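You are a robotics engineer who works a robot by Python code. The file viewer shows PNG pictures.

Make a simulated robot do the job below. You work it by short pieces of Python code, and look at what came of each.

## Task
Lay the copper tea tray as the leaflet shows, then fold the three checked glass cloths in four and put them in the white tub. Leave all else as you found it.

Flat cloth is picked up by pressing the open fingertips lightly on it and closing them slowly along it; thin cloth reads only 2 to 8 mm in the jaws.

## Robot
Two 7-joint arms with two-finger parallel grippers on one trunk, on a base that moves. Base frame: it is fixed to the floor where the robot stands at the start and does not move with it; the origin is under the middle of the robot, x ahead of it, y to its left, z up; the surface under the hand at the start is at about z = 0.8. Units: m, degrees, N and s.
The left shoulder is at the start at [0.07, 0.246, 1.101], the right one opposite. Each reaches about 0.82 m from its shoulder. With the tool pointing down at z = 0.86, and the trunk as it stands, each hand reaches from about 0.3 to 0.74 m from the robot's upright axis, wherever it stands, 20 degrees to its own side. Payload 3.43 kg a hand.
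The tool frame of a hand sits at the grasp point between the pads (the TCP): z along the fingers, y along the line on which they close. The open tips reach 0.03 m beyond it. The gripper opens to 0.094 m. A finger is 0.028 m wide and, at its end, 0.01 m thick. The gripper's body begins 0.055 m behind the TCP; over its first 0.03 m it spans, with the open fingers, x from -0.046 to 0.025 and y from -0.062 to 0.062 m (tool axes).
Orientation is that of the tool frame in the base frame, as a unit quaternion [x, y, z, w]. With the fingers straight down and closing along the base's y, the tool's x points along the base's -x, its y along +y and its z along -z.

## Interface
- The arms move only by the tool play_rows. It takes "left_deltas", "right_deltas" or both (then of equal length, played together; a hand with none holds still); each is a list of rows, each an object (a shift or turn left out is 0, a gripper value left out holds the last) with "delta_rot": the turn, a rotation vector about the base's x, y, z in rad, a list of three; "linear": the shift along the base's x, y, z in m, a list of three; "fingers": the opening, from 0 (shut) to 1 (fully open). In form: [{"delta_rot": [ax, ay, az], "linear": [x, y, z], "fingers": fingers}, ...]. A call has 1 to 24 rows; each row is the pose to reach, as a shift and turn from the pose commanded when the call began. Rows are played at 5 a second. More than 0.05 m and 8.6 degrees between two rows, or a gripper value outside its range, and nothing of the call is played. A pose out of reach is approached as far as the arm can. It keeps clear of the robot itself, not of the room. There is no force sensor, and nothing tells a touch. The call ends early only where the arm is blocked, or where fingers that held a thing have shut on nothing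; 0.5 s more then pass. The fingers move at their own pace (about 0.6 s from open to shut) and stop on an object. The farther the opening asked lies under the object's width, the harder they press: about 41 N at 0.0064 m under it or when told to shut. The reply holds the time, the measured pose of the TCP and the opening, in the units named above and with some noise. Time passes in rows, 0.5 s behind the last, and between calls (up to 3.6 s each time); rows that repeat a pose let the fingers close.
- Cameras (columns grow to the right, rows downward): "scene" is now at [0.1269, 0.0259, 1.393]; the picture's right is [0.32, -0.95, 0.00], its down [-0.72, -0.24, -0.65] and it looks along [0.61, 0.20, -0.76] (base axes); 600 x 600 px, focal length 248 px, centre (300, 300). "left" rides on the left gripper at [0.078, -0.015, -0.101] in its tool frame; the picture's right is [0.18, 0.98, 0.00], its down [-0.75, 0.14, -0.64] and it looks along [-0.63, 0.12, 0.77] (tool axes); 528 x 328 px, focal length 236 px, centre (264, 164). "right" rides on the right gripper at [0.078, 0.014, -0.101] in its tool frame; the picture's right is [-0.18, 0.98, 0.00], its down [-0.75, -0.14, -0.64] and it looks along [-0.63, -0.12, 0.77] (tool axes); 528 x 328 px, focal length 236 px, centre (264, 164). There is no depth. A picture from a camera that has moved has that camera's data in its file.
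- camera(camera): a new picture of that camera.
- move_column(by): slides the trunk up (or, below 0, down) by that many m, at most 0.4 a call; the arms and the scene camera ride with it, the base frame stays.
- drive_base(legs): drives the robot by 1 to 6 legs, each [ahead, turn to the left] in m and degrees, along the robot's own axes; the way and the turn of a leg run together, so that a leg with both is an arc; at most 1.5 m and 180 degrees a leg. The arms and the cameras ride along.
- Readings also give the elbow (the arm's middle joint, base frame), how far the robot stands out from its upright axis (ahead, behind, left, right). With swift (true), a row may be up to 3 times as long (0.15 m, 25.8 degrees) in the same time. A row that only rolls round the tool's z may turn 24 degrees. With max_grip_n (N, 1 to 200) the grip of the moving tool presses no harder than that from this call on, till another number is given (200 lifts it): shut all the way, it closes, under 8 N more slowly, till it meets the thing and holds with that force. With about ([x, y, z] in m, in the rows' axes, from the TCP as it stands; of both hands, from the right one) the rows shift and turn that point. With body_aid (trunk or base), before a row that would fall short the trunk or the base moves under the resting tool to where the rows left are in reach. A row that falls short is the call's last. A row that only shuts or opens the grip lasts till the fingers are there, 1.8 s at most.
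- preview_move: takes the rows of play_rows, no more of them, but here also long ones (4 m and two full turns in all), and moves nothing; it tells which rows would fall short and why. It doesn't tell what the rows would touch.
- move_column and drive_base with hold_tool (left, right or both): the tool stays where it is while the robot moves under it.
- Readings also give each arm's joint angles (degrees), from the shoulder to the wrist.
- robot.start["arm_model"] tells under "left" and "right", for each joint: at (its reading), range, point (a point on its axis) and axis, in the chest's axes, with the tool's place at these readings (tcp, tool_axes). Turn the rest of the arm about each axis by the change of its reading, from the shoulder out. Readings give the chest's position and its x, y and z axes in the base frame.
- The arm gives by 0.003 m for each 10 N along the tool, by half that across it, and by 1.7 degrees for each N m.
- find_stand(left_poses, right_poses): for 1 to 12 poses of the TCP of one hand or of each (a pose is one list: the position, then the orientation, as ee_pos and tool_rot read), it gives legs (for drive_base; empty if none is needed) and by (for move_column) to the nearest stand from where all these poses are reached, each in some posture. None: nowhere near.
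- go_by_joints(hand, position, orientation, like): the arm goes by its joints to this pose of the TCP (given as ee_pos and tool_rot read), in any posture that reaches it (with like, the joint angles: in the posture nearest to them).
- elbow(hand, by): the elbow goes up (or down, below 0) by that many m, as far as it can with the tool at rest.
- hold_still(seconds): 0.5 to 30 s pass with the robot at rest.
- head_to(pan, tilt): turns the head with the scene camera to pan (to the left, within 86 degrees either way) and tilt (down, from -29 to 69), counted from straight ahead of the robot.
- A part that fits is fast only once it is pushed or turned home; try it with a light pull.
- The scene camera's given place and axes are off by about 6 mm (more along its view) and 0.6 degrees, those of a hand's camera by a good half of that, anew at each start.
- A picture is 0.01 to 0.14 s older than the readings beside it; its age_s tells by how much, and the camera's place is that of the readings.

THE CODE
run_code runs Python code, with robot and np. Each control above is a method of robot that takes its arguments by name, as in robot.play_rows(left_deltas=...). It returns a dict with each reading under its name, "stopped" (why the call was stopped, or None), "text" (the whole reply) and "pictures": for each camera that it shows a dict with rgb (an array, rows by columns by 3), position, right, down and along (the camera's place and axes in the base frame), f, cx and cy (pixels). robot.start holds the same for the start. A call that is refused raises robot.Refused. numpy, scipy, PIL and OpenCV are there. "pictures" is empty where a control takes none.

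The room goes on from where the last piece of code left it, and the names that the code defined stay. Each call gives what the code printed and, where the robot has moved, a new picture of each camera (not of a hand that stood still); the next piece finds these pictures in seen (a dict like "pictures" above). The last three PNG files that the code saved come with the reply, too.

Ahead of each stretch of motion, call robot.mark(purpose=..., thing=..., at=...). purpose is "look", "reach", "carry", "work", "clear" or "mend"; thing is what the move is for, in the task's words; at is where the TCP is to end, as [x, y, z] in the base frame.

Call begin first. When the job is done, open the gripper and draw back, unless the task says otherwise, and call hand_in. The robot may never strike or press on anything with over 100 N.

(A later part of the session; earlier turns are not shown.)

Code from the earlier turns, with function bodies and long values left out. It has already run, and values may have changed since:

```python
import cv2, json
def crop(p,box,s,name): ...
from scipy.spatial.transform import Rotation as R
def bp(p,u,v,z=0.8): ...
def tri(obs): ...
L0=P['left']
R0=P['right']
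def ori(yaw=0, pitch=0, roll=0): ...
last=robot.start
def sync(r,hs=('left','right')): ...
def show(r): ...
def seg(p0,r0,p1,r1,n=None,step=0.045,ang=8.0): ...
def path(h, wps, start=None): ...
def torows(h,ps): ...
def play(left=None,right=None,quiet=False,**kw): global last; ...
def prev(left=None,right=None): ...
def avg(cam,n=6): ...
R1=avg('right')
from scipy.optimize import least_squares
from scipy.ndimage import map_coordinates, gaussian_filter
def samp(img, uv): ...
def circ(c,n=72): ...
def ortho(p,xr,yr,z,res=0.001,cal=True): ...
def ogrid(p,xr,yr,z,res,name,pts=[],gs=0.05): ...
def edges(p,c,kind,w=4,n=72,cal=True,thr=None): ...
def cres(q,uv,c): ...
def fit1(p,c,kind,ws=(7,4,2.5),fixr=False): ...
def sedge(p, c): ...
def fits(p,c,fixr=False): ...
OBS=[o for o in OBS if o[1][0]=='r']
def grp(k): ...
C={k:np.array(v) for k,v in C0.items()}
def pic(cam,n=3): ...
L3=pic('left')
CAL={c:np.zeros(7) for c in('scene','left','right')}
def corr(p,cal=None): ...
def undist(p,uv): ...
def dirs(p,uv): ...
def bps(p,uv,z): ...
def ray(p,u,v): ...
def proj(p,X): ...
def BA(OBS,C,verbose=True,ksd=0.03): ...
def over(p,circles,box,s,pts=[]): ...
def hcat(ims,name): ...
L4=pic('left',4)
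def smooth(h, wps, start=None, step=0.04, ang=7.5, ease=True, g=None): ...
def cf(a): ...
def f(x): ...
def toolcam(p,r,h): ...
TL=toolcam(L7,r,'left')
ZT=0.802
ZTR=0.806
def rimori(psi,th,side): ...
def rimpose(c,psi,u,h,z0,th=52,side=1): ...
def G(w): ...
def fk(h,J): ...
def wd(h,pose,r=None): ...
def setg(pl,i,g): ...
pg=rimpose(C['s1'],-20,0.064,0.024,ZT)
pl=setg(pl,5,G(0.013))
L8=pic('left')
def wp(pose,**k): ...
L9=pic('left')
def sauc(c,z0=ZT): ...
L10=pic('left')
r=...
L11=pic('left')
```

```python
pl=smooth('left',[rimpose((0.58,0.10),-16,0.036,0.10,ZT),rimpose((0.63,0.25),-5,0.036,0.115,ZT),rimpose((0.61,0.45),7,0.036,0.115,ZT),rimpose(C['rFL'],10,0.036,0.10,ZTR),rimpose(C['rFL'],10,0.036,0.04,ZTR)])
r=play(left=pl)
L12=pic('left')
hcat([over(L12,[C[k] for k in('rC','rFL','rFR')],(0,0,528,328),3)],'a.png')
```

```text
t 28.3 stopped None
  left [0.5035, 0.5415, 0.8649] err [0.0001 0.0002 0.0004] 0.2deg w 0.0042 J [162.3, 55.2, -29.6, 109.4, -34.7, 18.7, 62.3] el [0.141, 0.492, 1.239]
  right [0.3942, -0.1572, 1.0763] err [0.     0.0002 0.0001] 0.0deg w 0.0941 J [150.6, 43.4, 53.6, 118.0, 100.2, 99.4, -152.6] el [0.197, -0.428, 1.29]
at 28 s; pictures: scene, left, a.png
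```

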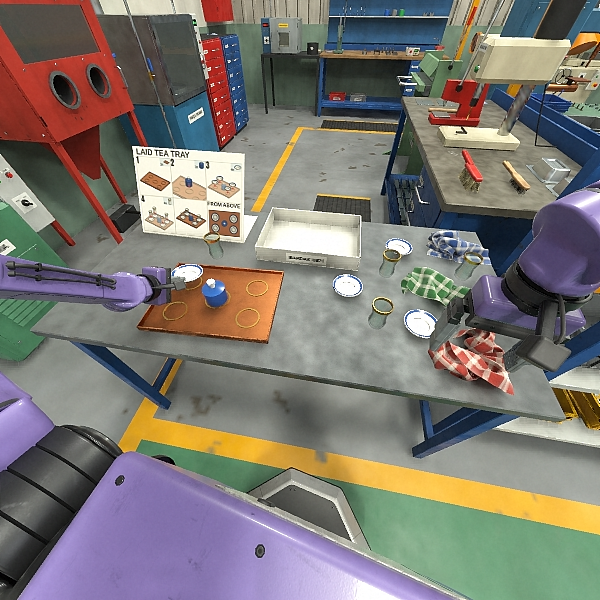

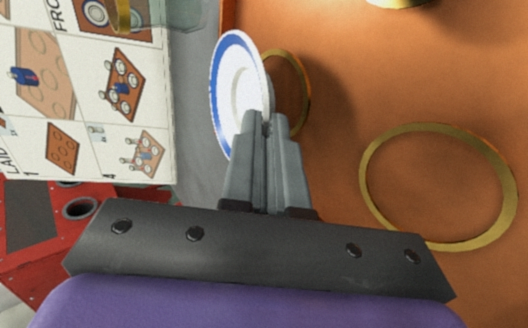

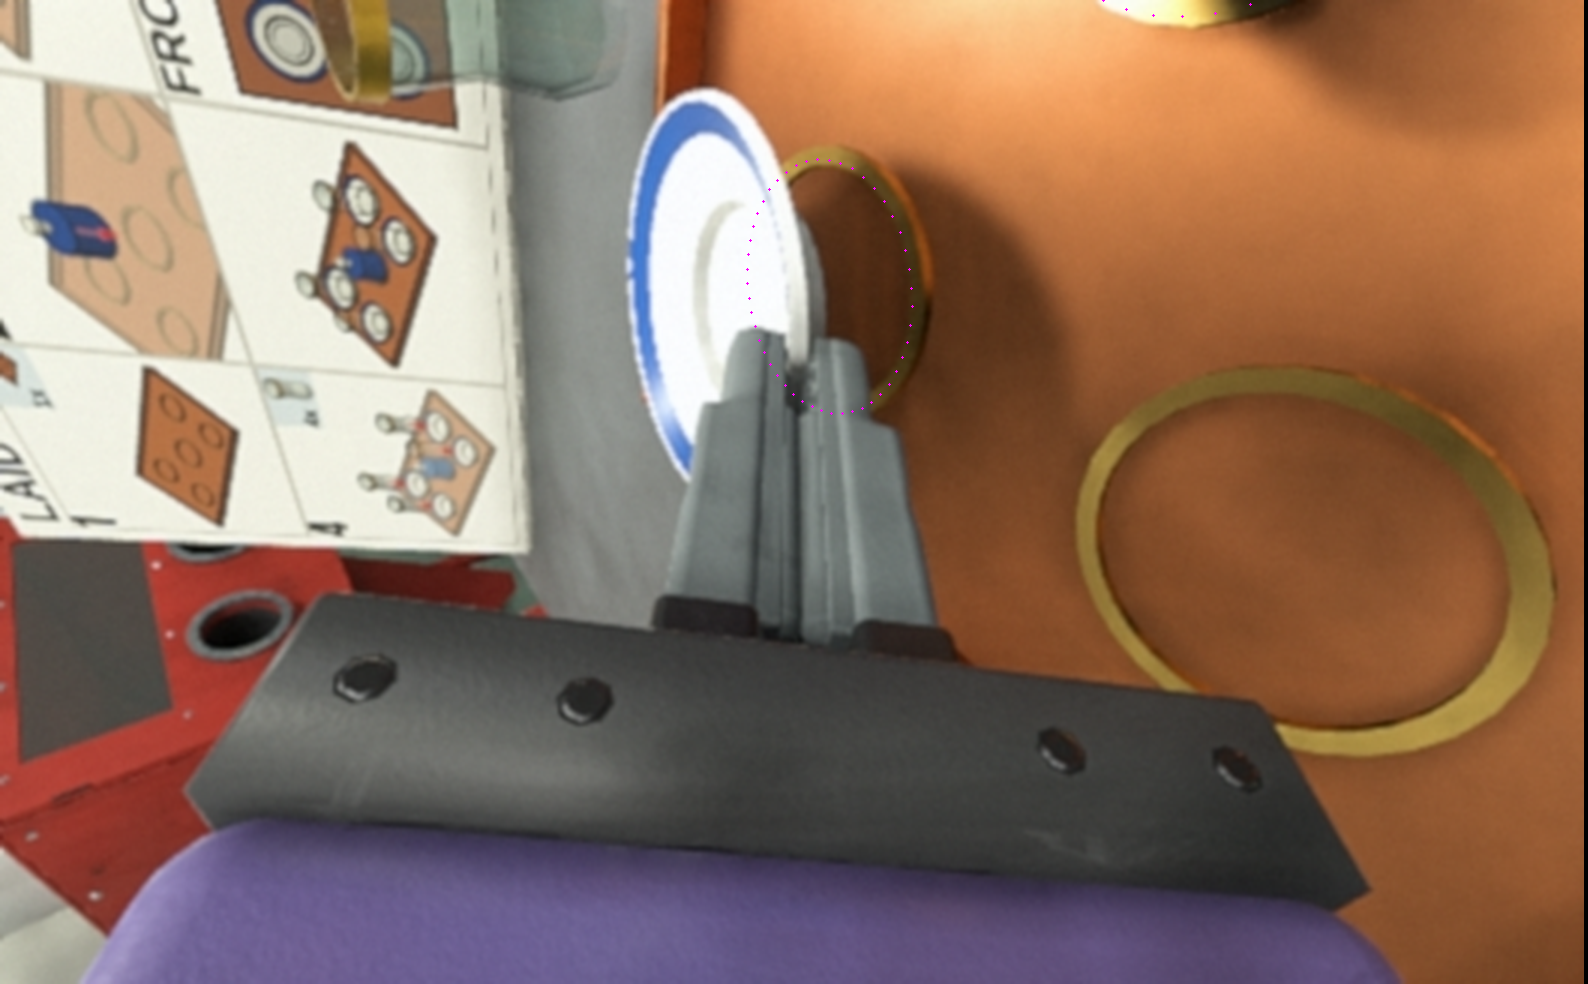

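```python
def spose(p,c0,tilt0=(0,0),fix=False):
    # 5-dof fit of a saucer (foot centre, tilt) to the middle line of its blue band
    q=corr(p); im=p['rgb'].astype(float); bl=gaussian_filter(im[...,2]-im[...,0],0.7); t=np.linspace(0,2*np.pi,90,endpoint=False)
    def ring(x,rr=0.04245,hh=0.01455): return x[:3]+R.from_rotvec([x[3],x[4],0]).apply(np.stack([rr*np.cos(t),rr*np.sin(t),np.full_like(t,hh)],1))
    def nrm(uv):
        tn=np.roll(uv,-1,0)-np.roll(uv,1,0); nr=np.stack([tn[:,1],-tn[:,0]],1); return nr/np.linalg.norm(nr,axis=1)[:,None]
    x=np.r_[c0,tilt0].astype(float); x0=x.copy()
    for w in(14,12,9,8,8):
        uv=proj(q,ring(x)); nr=nrm(uv); s=np.arange(-w,w+.01,0.25); Gd=uv[:,None]+nr[:,None]*s[None,:,None]
        f=np.maximum(samp(bl,Gd)-25,0); ok=(f.max(1)>20)&(f[:,0]<5)&(f[:,-1]<5)&(uv[:,0]>3)&(uv[:,0]<2*p['cx']-3)&(uv[:,1]>3)&(uv[:,1]<2*p['cy']-3)
        m=uv+nr*((f*s).sum(1)/np.maximum(f.sum(1),1e-6))[:,None]
        def res(x): return np.r_[((proj(q,ring(x))-m)*nr).sum(1)[ok],(x[:3]-x0[:3])/[0.02,0.02,0.0001 if fix else 0.02],(x[3:]-x0[3:])/(0.0005 if fix else 0.3)]
        sol=least_squares(res,x,loss='soft_l1',f_scale=0.5,x_scale=[1e-3]*3+[1e-2]*2); x=sol.x
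    return x,ok.sum(),np.sqrt(np.mean(res(x)[:-5]**2))
print('on table',spose(L9,[*C['s1'][:2],ZT]),C['s1'])
print('gripped',spose(L10,[*C['s1'][:2],ZT]))
x,n,e=spose(L12,[*C['rFL'][:2],ZTR+0.021],(-0.03,0.19)); print(x,n,e,np.degrees(x[3:]),C['rFL'])
for k in('rNL','rFL'):
    print(k,fit1(L12,C[k],'ring',ws=(14,12,10),fixr=True)[0],C[k])
```

```text
on table (array([ 0.5294,  0.0662,  0.804 , -0.0106,  0.0089]), np.int64(53), np.float64(0.21870349521048668)) [0.5336 0.0657 0.8163 0.0484]
gripped (array([0.5321, 0.0659, 0.8048, 0.0097, 0.0543]), np.int64(54), np.float64(0.21151765764021505))
[ 0.5606  0.5528  0.8292 -0.0291  0.1614] 49 0.16961453463758888 [-1.6673  9.2504] [0.5621 0.5516 0.8064 0.0329]
rNL [0.4442 0.5249 0.8064 0.0329] [0.4448 0.5266 0.8064 0.0329]
rFL [0.5587 0.5481 0.8064 0.0329] [0.5621 0.5516 0.8064 0.0329]
at 28 s; pictures: none, as the robot has not moved
```

```python
def sau_release(h,c,psi,side,u=0.037,z0=ZTR):
    P_=lambda u,hh:rimpose(c,psi,u,hh,z0,side=side)
    r=play(**{h:path(h,[wp(P_(u,0.027),n=1),wp(P_(u,0.020),n=1),wp(P_(u,0.0155),n=1)])},quiet=True)
    robot.mark(purpose='clear',thing='saucer',at=list(P_(0.07,0.035)[0]))
    r=play(**{h:path(h,[wp(P_(u,0.0135),n=1,g=G(0.0145)),dict(n=1),dict(n=1)])},max_grip_n=200)
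    r=play(**{h:path(h,[wp(P_(u+0.005,0.0135),n=1),wp(P_(0.050,0.0155),n=1),wp(P_(0.059,0.021),n=1),wp(P_(0.066,0.036),n=1)])})
    return r
r=sau_release('left',C['rFL'],10,1)
L13=pic('left')
print(spose(L13,[*C['rFL'][:2],ZTR],fix=True),C['rFL'])
hcat([over(L13,sauc(C['rFL'],ZTR),(130,0,370,200),5)],'a.png')
```

```text
t 30.2 stopped None
  left [0.5024, 0.5407, 0.8382] err [ 0.     -0.0004  0.0002] 0.2deg w 0.0146 J [157.0, 58.4, -26.7, 107.6, -35.8, 21.8, 59.6] el [0.149, 0.5, 1.22]
  right [0.3941, -0.1574, 1.0763] err [-0.0001  0.      0.0001] 0.0deg w 0.0941 J [150.6, 43.4, 53.6, 118.0, 100.2, 99.4, -152.6] el [0.197, -0.428, 1.29]
t 31.6 stopped None
  left [0.474, 0.5363, 0.8605] err [0.0002 0.0002 0.    ] 0.2deg w 0.0146 J [164.2, 51.3, -35.8, 114.9, -44.2, 24.8, 69.6] el [0.139, 0.483, 1.255]
  right [0.3944, -0.1571, 1.0761] err [ 0.0002  0.0003 -0.0001] 0.0deg w 0.0941 J [150.6, 43.3, 53.6, 117.9, 100.2, 99.4, -152.7] el [0.197, -0.428, 1.29]
(array([ 0.5622,  0.5533,  0.806 , -0.    , -0.    ]), np.int64(57), np.float64(0.1405309243579315)) [0.5621 0.5516 0.8064 0.0329]
at 32 s; pictures: scene, left, a.png
```

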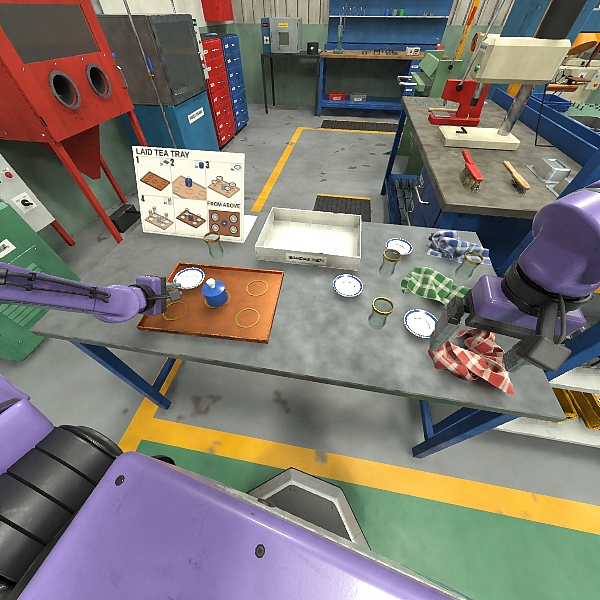

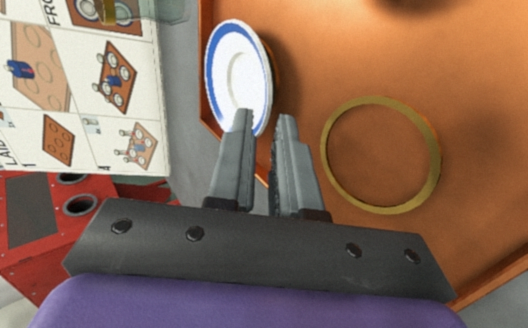

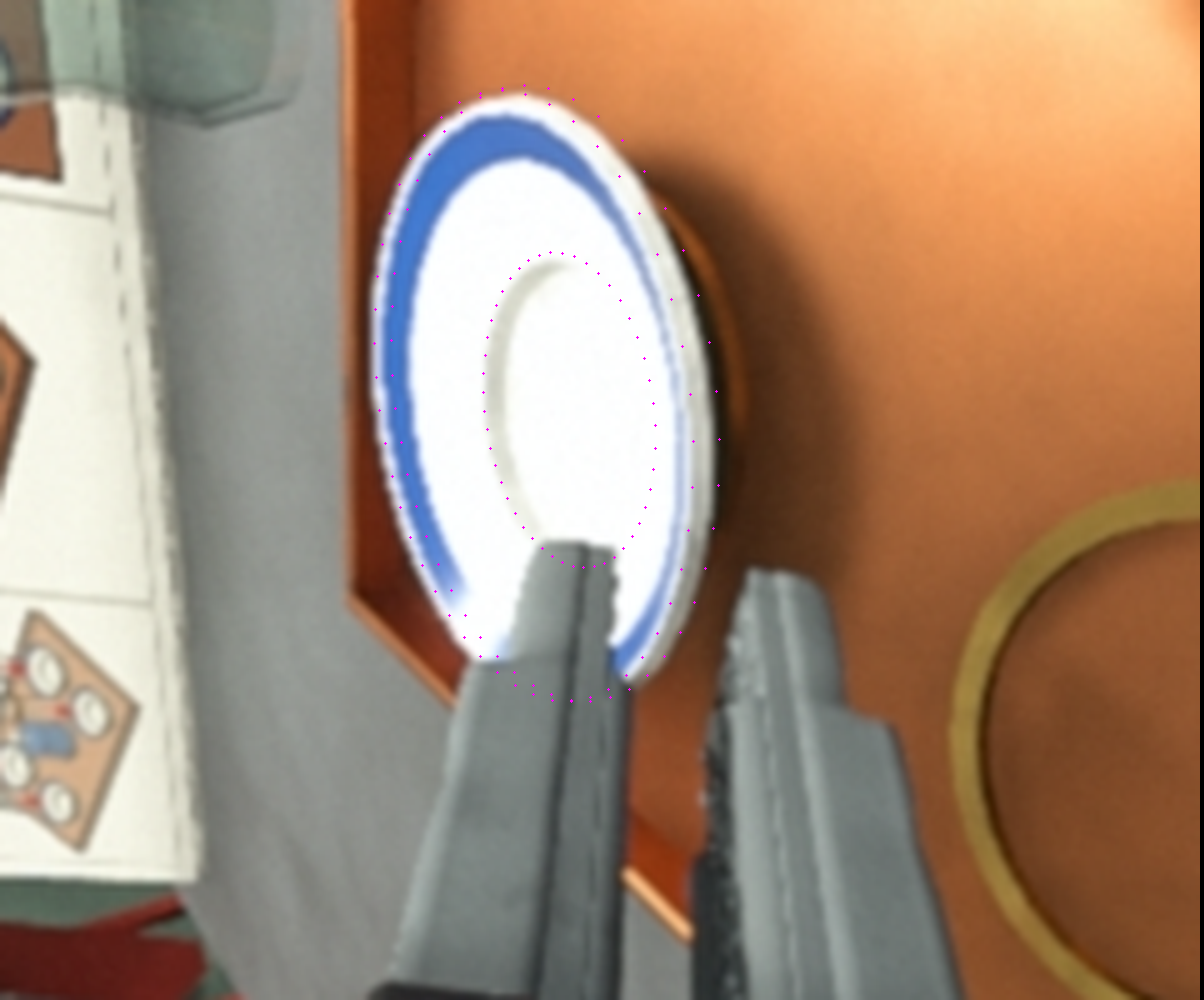

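```python
def boxpts(x,y,z,d=0.012):
    g=[np.linspace(a,b,max(2,int(np.ceil((b-a)/d))+1)) for a,b in(x,y,z)]
    return np.stack(np.meshgrid(*g),-1).reshape(-1,3)
def handpts(h,w=0.0941,fingers=True):
    s=-1 if h=='left' else 1
    ps=[boxpts((-0.046,0.025),(-0.06,0.06),(-0.14,-0.055)),boxpts((0.062,0.108),(s*0.015-0.024,s*0.015+0.024),(-0.135,-0.088)),boxpts((0.03,0.085),(-0.02,0.02),(-0.16,-0.12)),boxpts((-0.045,0.045),(-0.045,0.045),(-0.24,-0.14),0.02)]
    if fingers:
        for k in(1,-1):
            a,b=sorted((k*w/2,k*(w/2+0.014))); ps.append(boxpts((-0.014,0.014),(a,b),(-0.055,0.0)))
            a,b=sorted((k*w/2,k*(w/2+0.01))); ps.append(boxpts((-0.008,0.008),(a,b),(0,0.03)))
    return np.vstack(ps)
OBJ=dict(pot=(0.5267,0.4313,0.034,0.852),knob=(0.5267,0.4313,0.013,0.88),g1=(0.602,-0.046,0.03,0.882),g2=(0.816,-0.048,0.03,0.882),g3=(0.90,-0.297,0.03,0.882),g4=(0.725,0.56,0.03,0.882),
 s1=(0.5622,0.5533,0.048,0.823),s2=(0.7031,0.0616,0.048,0.819),s3=(0.6243,-0.1649,0.048,0.819),s4=(0.9604,-0.078,0.048,0.819))
def clear(h,pl,w=0.015,skip=(),fingers=True):
    Pn=handpts(h,w,fingers); best={}
    for i,(q,o,g) in enumerate(pl):
        X=q+o.apply(Pn)
        for k,(x,y,rr,zt) in OBJ.items():
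            if k in skip: continue
            dr=np.hypot(X[:,0]-x,X[:,1]-y)-rr; dz=X[:,2]-zt
            d=np.where((dr>0)|(dz>0),np.hypot(np.maximum(dr,0),np.maximum(dz,0)),np.maximum(dr,dz)).min()
            if d<best.get(k,(9,))[0]: best[k]=(round(float(d),3),i)
    print(h,'clear',{k:v for k,v in best.items() if v[0]<0.04},'wd',round(min(wd(h,p) for p in pl),3),round(max(wd(h,p) for p in pl),3),'n',len(pl))
psi=-20
pl=smooth('left',[rimpose(C['rFL'],10,0.066,0.115,ZTR),rimpose((0.64,0.40),2,0.066,0.125,ZT),rimpose((0.69,0.15),-15,0.066,0.09,ZT),rimpose(C['s2'],psi,0.068,0.05,ZT),rimpose(C['s2'],psi,0.060,0.021,ZT)])
clear('left',pl); r=prev(left=pl)
robot.mark(purpose='reach',thing='saucer',at=list(rimpose(C['s2'],psi,0.036,0.012,ZT)[0]))
```

```text
left clear {'knob': (0.031, 4), 's2': (0.012, 15)} wd 0.359 0.45 n 16
every row is in reach
at 32 s; pictures: scene
```

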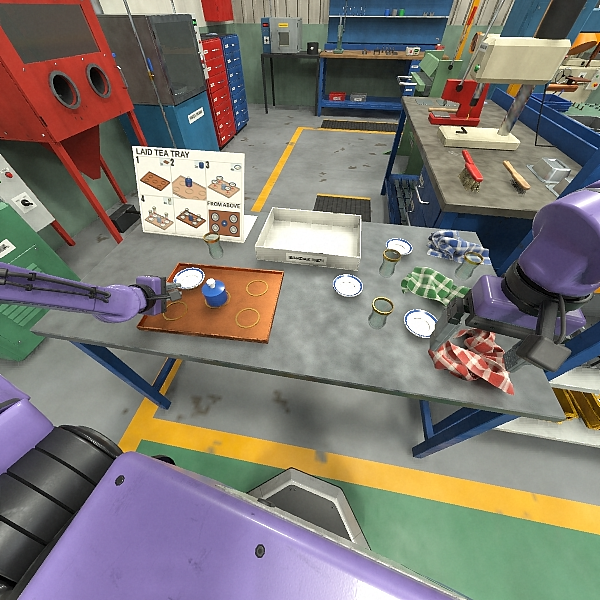

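```python
r=play(left=pl)
L14=pic('left')
x,n,e=spose(L14,[*C['s2'][:2],ZT],fix=True); print(x,n,e,C['s2'])
hcat([over(L14,sauc(C['s2'],ZT),(130,0,370,200),4)],'a.png')
```

```text
t 35.3 stopped None
  left [0.6242, 0.0896, 0.8416] err [-0.0002 -0.0006  0.0001] 0.2deg w 0.0146 J [126.7, -12.1, 8.1, 99.6, -18.5, 30.3, 88.9] el [0.314, 0.182, 1.245]
  right [0.3942, -0.1575, 1.0762] err [ 0.     -0.0001  0.    ] 0.0deg w 0.0941 J [150.7, 43.4, 53.6, 117.9, 100.2, 99.5, -152.7] el [0.196, -0.428, 1.289]
[0.7025 0.0616 0.802  0.     0.    ] 54 0.14586457585817797 [0.703  0.0616 0.8163 0.0484]
at 35 s; pictures: scene, left, a.png
```

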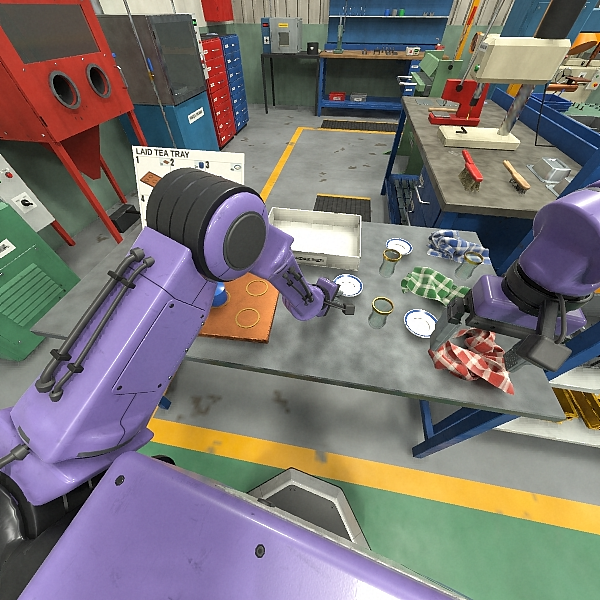

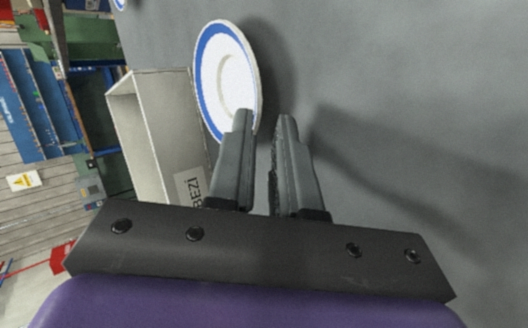

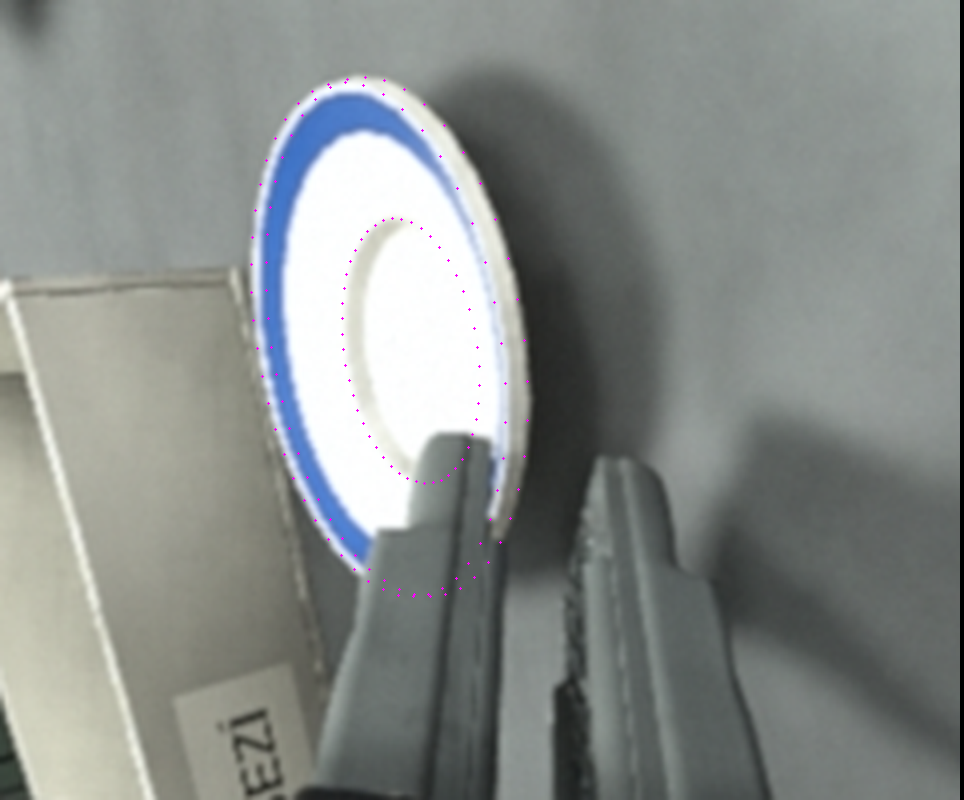

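```python
def sau_grip(h,c,psi,side):
    P_=lambda u,hh:rimpose(c,psi,u,hh,ZT,side=side)
    r=play(**{h:path(h,[wp(P_(0.050,0.0162),n=1),wp(P_(0.042,0.0133),n=1),wp(P_(0.036,0.0122),n=1)])},quiet=True)
    return play(**{h:path(h,[dict(g=0,n=1)])},max_grip_n=30)
def sau_release(h,c,psi,side,u=0.037,z0=ZTR):
    P_=lambda u,hh:rimpose(c,psi,u,hh,z0,side=side)
    r=play(**{h:path(h,[wp(P_(u,0.027),n=1),wp(P_(u,0.020),n=1),wp(P_(u,0.0155),n=1)])},quiet=True)
    robot.mark(purpose='clear',thing='saucer',at=list(P_(0.065,0.045)[0]))
    r=play(**{h:path(h,[wp(P_(u,0.0135),n=1,g=G(0.0145)),dict(n=1),dict(n=1)])},max_grip_n=200,quiet=True)
    return play(**{h:path(h,[wp(P_(u+0.006,0.0158),n=1),wp(P_(0.050,0.0205),n=1),wp(P_(0.058,0.029),n=1),wp(P_(0.065,0.045),n=1)])})
r=sau_grip('left',C['s2'],psi,1)
pl=smooth('left',[rimpose(C['s2'],psi,0.036,0.06,ZT),rimpose((0.66,0.2),-10,0.036,0.125,ZT),rimpose((0.575,0.40),3,0.036,0.125,ZT),rimpose(C['rNL']+np.array([0.02,0,0,0]),10,0.036,0.11,ZTR),rimpose(C['rNL'],10,0.037,0.04,ZTR)],step=0.036)
clear('left',pl,0.005,skip=['s2']); rr=prev(left=pl)
if 0.003<r['left_gripper_width']<0.009 and 'every row' in rr['text']:
    robot.mark(purpose='carry',thing='saucer',at=list(rimpose(C['rNL'],10,0.037,0.0135,ZTR)[0]))
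    r=play(left=pl); L15=pic('left')
    x,n,e=spose(L15,[*C['rNL'][:2],ZTR+0.021],(-0.03,0.17)); print(x,n,e,np.degrees(x[3:]),C['rNL'])
```

```text
t 37.0 stopped None
  left [0.6473, 0.0816, 0.8351] err [ 0.0003 -0.0004  0.0024] 0.7deg w 0.005 J [122.7, -12.1, 7.9, 92.8, -17.6, 27.5, 89.1] el [0.323, 0.181, 1.228]
  right [0.3939, -0.1576, 1.0762] err [-0.0003 -0.0002  0.    ] 0.0deg w 0.0941 J [150.7, 43.4, 53.6, 117.9, 100.2, 99.5, -152.7] el [0.196, -0.428, 1.29]
left clear {'knob': (0.036, 12)} wd 0.311 0.468 n 19
every row is in reach
t 41.5 stopped None
  left [0.3847, 0.516, 0.8648] err [-0.0003 -0.      0.0003] 0.2deg w 0.0045 J [150.5, 27.9, -47.8, 130.4, -67.2, 57.1, 89.2] el [0.208, 0.401, 1.305]
  right [0.3945, -0.1576, 1.076] err [ 0.0003 -0.0002 -0.0002] 0.0deg w 0.0941 J [150.7, 43.4, 53.6, 117.9, 100.2, 99.5, -152.7] el [0.196, -0.428, 1.29]
[ 0.4385  0.5246  0.8322 -0.049   0.1445] 49 0.2624888717803569 [-2.8051  8.2804] [0.4448 0.5266 0.8064 0.0329]
at 41 s; pictures: scene, left
```

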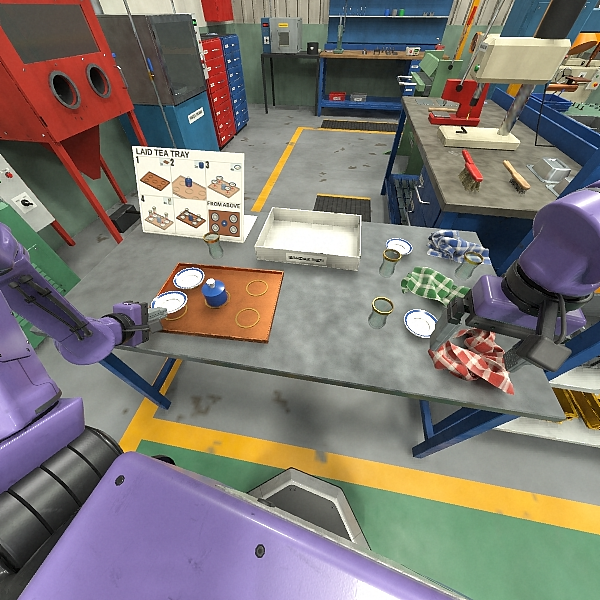

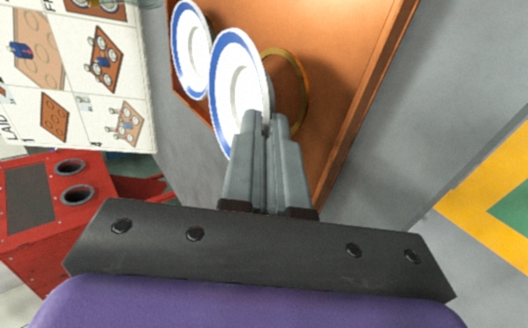

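```python
r=sau_release('left',C['rNL'],10,1)
L16=pic('left'); x,n,e=spose(L16,[*C['rNL'][:2],ZTR],fix=True); print(x,n,e,C['rNL'])
PL={'FL':np.array([0.5622,0.5533]),'NL':x[:2].copy()}
OBJ['s2']=(x[0],x[1],0.048,0.823)
for side in(-1,1):
    pl=smooth('right',[rimpose(C['s3'],-8,0.075,0.10,ZT,side=side),rimpose(C['s3'],-8,0.062,0.024,ZT,side=side)])
    clear('right',pl)
    pl2=smooth('right',[rimpose(C['s3'],-8,0.036,0.012,ZT,side=side),rimpose(C['s3'],-8,0.036,0.125,ZT,side=side),rimpose((0.56,0.1),30,0.036,0.125,ZT,side=side),rimpose(C['rNR'],55,0.036,0.08,ZTR,side=side),rimpose(C['rNR'],55,0.036,0.0135,ZTR,side=side)],start=pl[-1][:2])
    clear('right',pl2,skip=['s3']); prev(right=pl+pl2)
```

```text
t 44.8 stopped None
  left [0.3574, 0.5111, 0.8694] err [-0.0001 -0.0001 -0.0001] 0.4deg w 0.0146 J [152.7, 27.0, -52.4, 134.5, -71.0, 60.4, 87.7] el [0.2, 0.399, 1.312]
  right [0.3944, -0.1571, 1.0761] err [ 0.0002  0.0003 -0.0001] 0.1deg w 0.0941 J [150.7, 43.3, 53.6, 117.9, 100.2, 99.5, -152.7] el [0.197, -0.428, 1.29]
[ 0.4434  0.5266  0.806  -0.      0.    ] 66 0.10957989893434725 [0.4448 0.5266 0.8064 0.0329]
right clear {'s3': (0.016, 17)} wd 0.309 0.369 n 18
right clear {'g1': (0.037, 6)} wd 0.363 0.51 n 18
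every row is in reach
right clear {'s3': (0.016, 15)} wd 0.333 0.373 n 16
right clear {'g1': (0.037, 6)} wd 0.363 0.51 n 18
every row is in reach
at 45 s; pictures: scene, left
```

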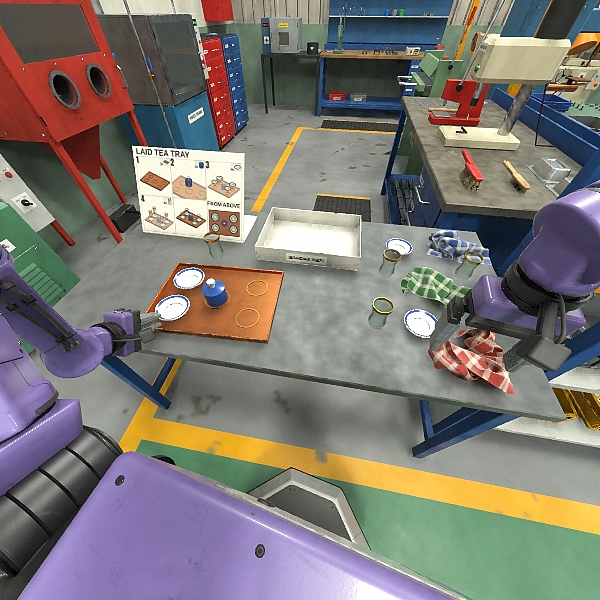

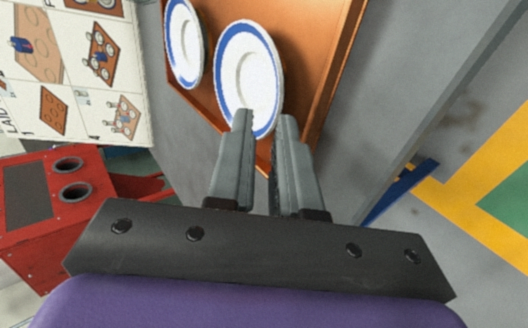

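```python
psi=-8
robot.mark(purpose='reach',thing='saucer',at=list(rimpose(C['s3'],psi,0.036,0.012,ZT)[0]))
pl=setg(smooth('right',[rimpose(C['s3'],psi,0.075,0.11,ZT)]),0,G(0.0135))
r=play(right=pl); R2=pic('right')
r=play(right=smooth('right',[rimpose(C['s3'],psi,0.063,0.025,ZT)])); R3=pic('right'); S3=pic('scene')
for p in(R2,R3): print(spose(p,[*C['s3'][:2],ZT],fix=True))
print(C['s3'])
hcat([over(R2,sauc(C['s3']),(0,0,528,328),2)],'a.png');hcat([over(R3,sauc(C['s3']),(170,0,410,200),5)],'b.png')
```

```text
t 48.1 stopped None
  left [0.3574, 0.511, 0.8697] err [-0.0001 -0.0002  0.0002] 0.4deg w 0.0146 J [152.7, 27.1, -52.4, 134.5, -71.0, 60.4, 87.6] el [0.2, 0.399, 1.312]
  right [0.5264, -0.1508, 0.9307] err [-0.0002  0.0003  0.0002] 0.3deg w 0.0132 J [141.9, 15.7, 29.0, 127.0, 32.9, 58.9, -153.2] el [0.265, -0.311, 1.307]
t 49.3 stopped None
  left [0.3573, 0.5111, 0.8696] err [-0.0002 -0.0001  0.0001] 0.4deg w 0.0146 J [152.8, 26.9, -52.4, 134.5, -71.0, 60.3, 87.7] el [0.199, 0.398, 1.312]
  right [0.5386, -0.1527, 0.8457] err [0.0001 0.0001 0.0002] 0.3deg w 0.0132 J [126.7, 11.3, 26.0, 119.6, 19.2, 62.8, -144.0] el [0.316, -0.29, 1.25]
(array([ 0.6229, -0.165 ,  0.802 , -0.    ,  0.    ]), np.int64(90), np.float64(0.09887678249216007))
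(array([ 0.6214, -0.1646,  0.802 , -0.    ,  0.    ]), np.int64(41), np.float64(0.6671570074728939))
[ 0.6243 -0.1649  0.8163  0.0484]
at 49 s; pictures: scene, right, a.png, b.png
```

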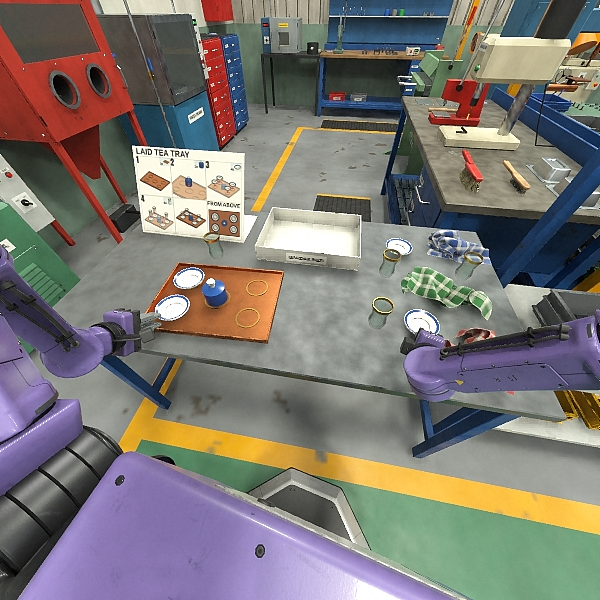

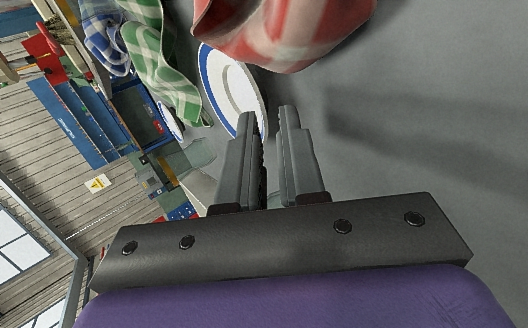

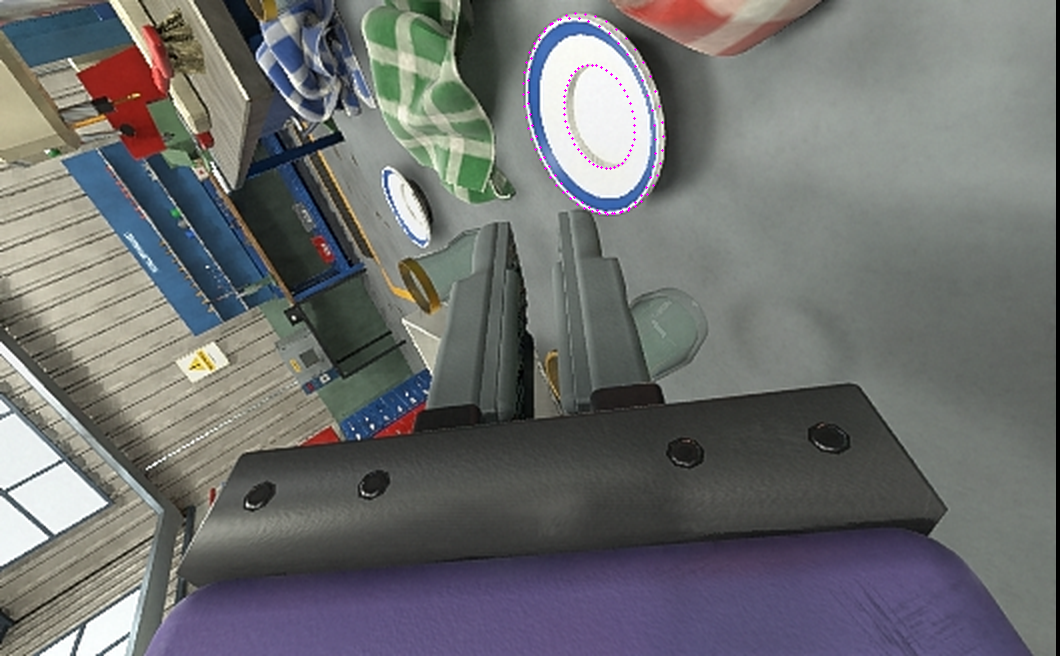

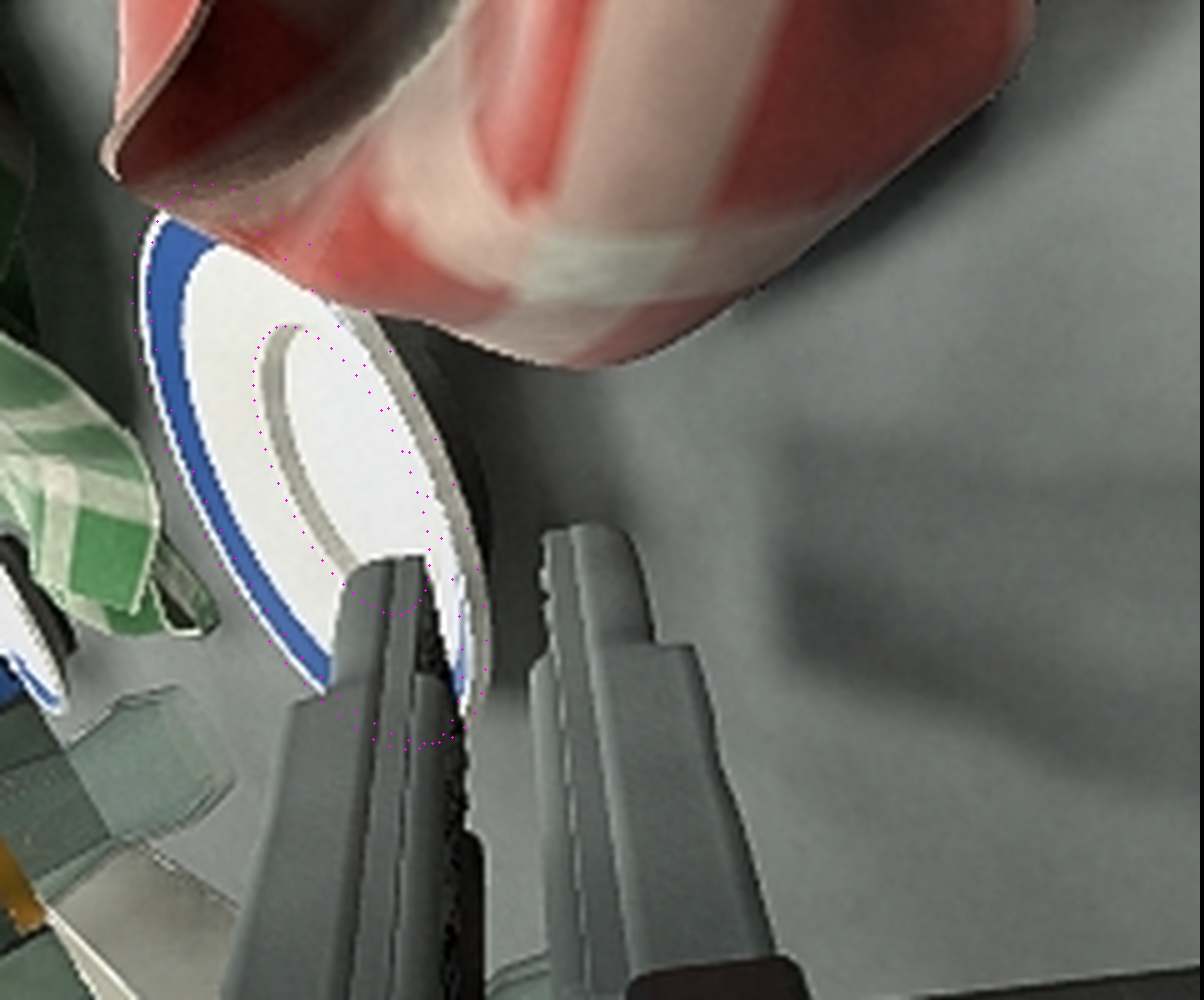

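```python
TR=toolcam(R3,last,'right')
def onx(T,uv,x):
    d=dirs(T,uv); return T['position']+d*((x-T['position'][0])/d[:,0])[:,None]
print(onx(TL,[(121.3,226),(195,233.5),(353.7,250.2),(412.3,255.8)],0.025))
print(onx(TR,[(129.7,247.7),(186.7,242),(342.5,226.5),(414.5,219)],0.025))
def tipview(T,p):
    ys=np.arange(-0.03,0.03,0.0001); zs=np.arange(-0.02,0.045,0.0001)
    X=np.stack(np.broadcast_arrays(0.007,ys[None,:],zs[:,None]),-1); uv=proj(T,X).astype(np.float32)-0.5
    im=cv2.remap(p['rgb'],uv[...,0],uv[...,1],cv2.INTER_CUBIC).copy()
    for z in np.arange(-0.02,0.045,0.01): v=int(round((z+0.02)/0.0001)); cv2.line(im,(0,v),(900,v),(255,255,0),1); cv2.putText(im,'%.2f'%z,(0,v),0,0.4,(255,255,0))
    for y in np.arange(-0.03,0.03,0.01): u=int(round((y+0.03)/0.0001)); cv2.line(im,(u,0),(u,650),(255,255,0),1); cv2.putText(im,'%.2f'%y,(u,12),0,0.4,(255,255,0))
    return im
hcat([tipview(TL,L9),tipview(TR,R3)],'a.png')
```

```text
[[ 0.025  -0.0378 -0.0652]
 [ 0.025  -0.0206 -0.0651]
 [ 0.025   0.0212 -0.0652]
 [ 0.025   0.0386 -0.0651]]
[[ 0.025  -0.0353 -0.0646]
 [ 0.025  -0.0178 -0.0647]
 [ 0.025   0.0247 -0.0649]
 [ 0.025   0.0421 -0.065 ]]
at 49 s; pictures: a.png
```

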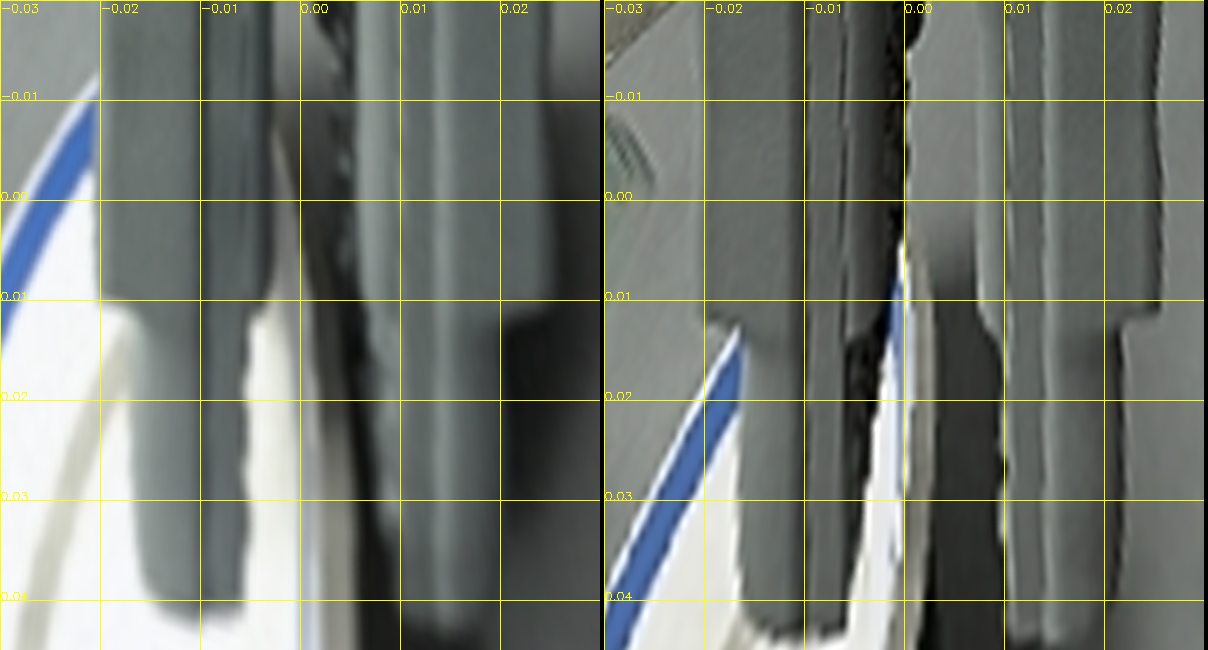

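```python
def bandpts(p,c,z0,w=8):
    q=corr(p); im=p['rgb'].astype(float); bl=gaussian_filter(im[...,2]-im[...,0],0.7)
    uv=proj(q,circ((c[0],c[1],z0+0.01455,0.04245),90)); tn=np.roll(uv,-1,0)-np.roll(uv,1,0); nr=np.stack([tn[:,1],-tn[:,0]],1); nr/=np.linalg.norm(nr,axis=1)[:,None]
    s=np.arange(-w,w+.01,0.25); f=np.maximum(samp(bl,uv[:,None]+nr[:,None]*s[None,:,None])-25,0)
    ok=(f.max(1)>25)&(f[:,0]<5)&(f[:,-1]<5)&(uv[:,0]>3)&(uv[:,0]<2*p['cx']-3)&(uv[:,1]>3)&(uv[:,1]<2*p['cy']-3)
    m=(uv+nr*((f*s).sum(1)/np.maximum(f.sum(1),1e-6))[:,None])[ok]
    return m[abs(cres(q,m,np.array([c[0],c[1],z0+0.01455,0.04245])))<2.5]
OB2=[(p,k,('ringC' if k=='rC' else 'ring') if k[0]=='r' else 'sedge',uv) for p,k,uv in OBS]
for p,k,w in((L8,'s1',8),(L9,'s1',8),(L8,'s2',4),(L9,'s2',4),(L14,'s2',8),(L4,'s2',10),(L3,'s2',5),(L0,'s1',6),(R2,'s3',6),(R3,'s3',9),(R1,'s1',5),(R1,'s3',4),(R2,'s4',3)):
    uv=bandpts(p,C[k],ZT,w); OB2.append((p,k,'band',uv)); print(k,len(uv),end='; ')
def rawtool(p,r,h):
    Rt=R.from_quat(r[h+'_tool_rot']); o=dict(p)
    o['position']=Rt.inv().apply(p['position']-np.array(r[h+'_ee_pos']))
    for k in('right','down','along'): o[k]=Rt.inv().apply(p[k])
    return o
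RT={'left':rawtool(L0,robot.start,'left'),'right':rawtool(R0,robot.start,'right')}
SCR={'left':np.array([(121.3,226),(195,233.5),(353.7,250.2),(412.3,255.8)]),'right':np.array([(129.7,247.7),(186.7,242),(342.5,226.5),(414.5,219)])}
FT=dict(ring=[0.8064,0.0329],ringC=[0.8064,0.0369],sedge=[0.8163,0.0484],band=[0.8166,0.04245])
def BA2(OB,C,FT):
    ks=sorted({o[1] for o in OB}); ts=sorted({o[2] for o in OB}); cams=list(CAL)
    x0=np.concatenate([np.concatenate([CAL[c][:6] for c in cams]),[0.025,-0.065,0.0382,0.0209],np.concatenate([C[k][:2] for k in ks]),np.concatenate([FT[t] for t in ts])])
    def un(x):
        o=22+2*len(ks)
        return {c:np.r_[x[6*i:6*i+6],0] for i,c in enumerate(cams)},x[18:22],{k:x[22+2*i:24+2*i] for i,k in enumerate(ks)},{t:x[o+2*i:o+2*i+2] for i,t in enumerate(ts)}
    def f(x):
        cal,sc,cs,ft=un(x); out=[]; qs={}
        for p,k,t,uv in OB:
            if len(uv)<8: continue
            if id(p) not in qs: qs[id(p)]=corr(p,cal)
            out.append(cres(qs[id(p)],uv,np.r_[cs[k],ft[t]])/(0.4 if p['cam']=='scene' else 0.8)*np.sqrt(6/len(uv)))
        for h in('left','right'):
            X=np.array([[sc[0],y,sc[1]] for y in(-sc[2],-sc[3],sc[3],sc[2])]); out.append((proj(corr(RT[h],cal),X)-SCR[h]).ravel()/0.7)
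        out.append([(sc[0]-0.025)/0.002])
        for c in cams: out.append(cal[c][:6]/((1 if c=='scene' else 0.55)*np.array([.004,.004,.006,.007,.007,.007])))
        return np.concatenate(out)
    s=least_squares(f,x0,x_scale=1e-3,loss='soft_l1'); print('\ncost',s.cost); return un(s.x)
cal,sc,cs,ft=BA2(OB2,C,FT)
for c in cal: print(c,cal[c][:3]*1e3,np.degrees(cal[c][3:6]))
print(sc,cs,ft)
```

```text
s1 59; s1 53; s2 44; s2 42; s2 54; s2 51; s2 60; s1 64; s3 87; s3 40; s1 60; s3 60; s4 35; 
cost 25.951757985381498
scene [ 0.6478 -4.5271 11.4643] [ 0.0774 -0.2417 -0.2692]
left [ 1.4394 -2.0999  0.3988] [ 0.1952 -0.01    0.0301]
right [-3.6071  0.5746 -2.4217] [-0.15   -0.0119 -0.2274]
[ 0.0261 -0.0655  0.0382  0.021 ] {'rC': array([0.5261, 0.4304]), 'rFL': array([0.5616, 0.5505]), 'rFR': array([0.6078, 0.3354]), 'rNL': array([0.4442, 0.5252]), 'rNR': array([0.4903, 0.3102]), 's1': array([0.533 , 0.0656]), 's2': array([0.7023, 0.0611]), 's3': array([ 0.6238, -0.1649]), 's4': array([ 0.9589, -0.0777])} {'band': array([0.8173, 0.0426]), 'ring': array([0.8069, 0.0329]), 'ringC': array([0.8068, 0.0368]), 'sedge': array([0.8178, 0.0484])}
at 49 s; pictures: none, as the robot has not moved
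```

```python
for c in CAL: CAL[c]=cal[c].copy()
for k in cs: C[k][:2]=cs[k]+[0.0003,0.0004]*np.array([1,1 if k[0]=='r' else 0])
TL=corr(RT['left']);TR=corr(RT['right'])
print(spose(R3,[*C['s3'][:2],ZT],fix=True),C['s3'])
r=play(right=path('right',[wp(rimpose(C['s3'],psi,0.057,0.02,ZT),n=1)]),quiet=True)
r=sau_grip('right',C['s3'],psi,1)
ps2=55
pl=smooth('right',[rimpose(C['s3'],psi,0.036,0.125,ZT),rimpose((0.56,0.1),30,0.036,0.125,ZT),rimpose(C['rNR'],ps2,0.037,0.085,ZTR),rimpose(C['rNR'],ps2,0.037,0.04,ZTR)],step=0.036)
clear('right',pl,0.005,skip=['s3'])
if 0.003<r['right_gripper_width']<0.009:
    robot.mark(purpose='carry',thing='saucer',at=list(rimpose(C['rNR'],ps2,0.037,0.0135,ZTR)[0]))
    r=play(right=pl); R4=pic('right')
    x,n,e=spose(R4,[*C['rNR'][:2],ZTR+0.021],(-0.17*0.82,0.17*0.57)); print(x,n,e,np.degrees(x[3:]),C['rNR'])
    hcat([over(R4,[C[k] for k in('rC','rNR','rFR')],(0,0,528,328),3)],'a.png')
```

```text
(array([ 0.6258, -0.1642,  0.802 , -0.    , -0.    ]), np.int64(41), np.float64(0.5329529175357655)) [ 0.6241 -0.1649  0.8163  0.0484]
t 51.6 stopped None
  left [0.357, 0.5112, 0.8697] err [-0.0005  0.      0.0002] 0.4deg w 0.0146 J [152.8, 27.0, -52.4, 134.5, -71.0, 60.4, 87.7] el [0.199, 0.399, 1.312]
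  right [0.5656, -0.1563, 0.8345] err [0.0005 0.0003 0.0018] 0.3deg w 0.005 J [123.3, 10.8, 25.2, 113.4, 19.2, 59.5, -144.2] el [0.324, -0.288, 1.235]
right clear {'g1': (0.039, 5)} wd 0.363 0.502 n 18
t 55.8 stopped None
  left [0.3573, 0.5112, 0.8696] err [-0.0002  0.      0.0001] 0.4deg w 0.0146 J [152.7, 27.1, -52.3, 134.5, -71.0, 60.4, 87.6] el [0.2, 0.399, 1.312]
  right [0.4558, 0.2614, 0.8647] err [-0.0001  0.0005  0.0002] 0.2deg w 0.0042 J [114.2, -21.5, 50.0, 84.6, 31.0, 25.3, -169.0] el [0.316, -0.119, 1.191]
[ 0.4886  0.3106  0.8283 -0.1272  0.1076] 25 0.24933411947710735 [-7.2902  6.1653] [0.4906 0.3106 0.8064 0.0329]
at 56 s; pictures: scene, right, a.png
```

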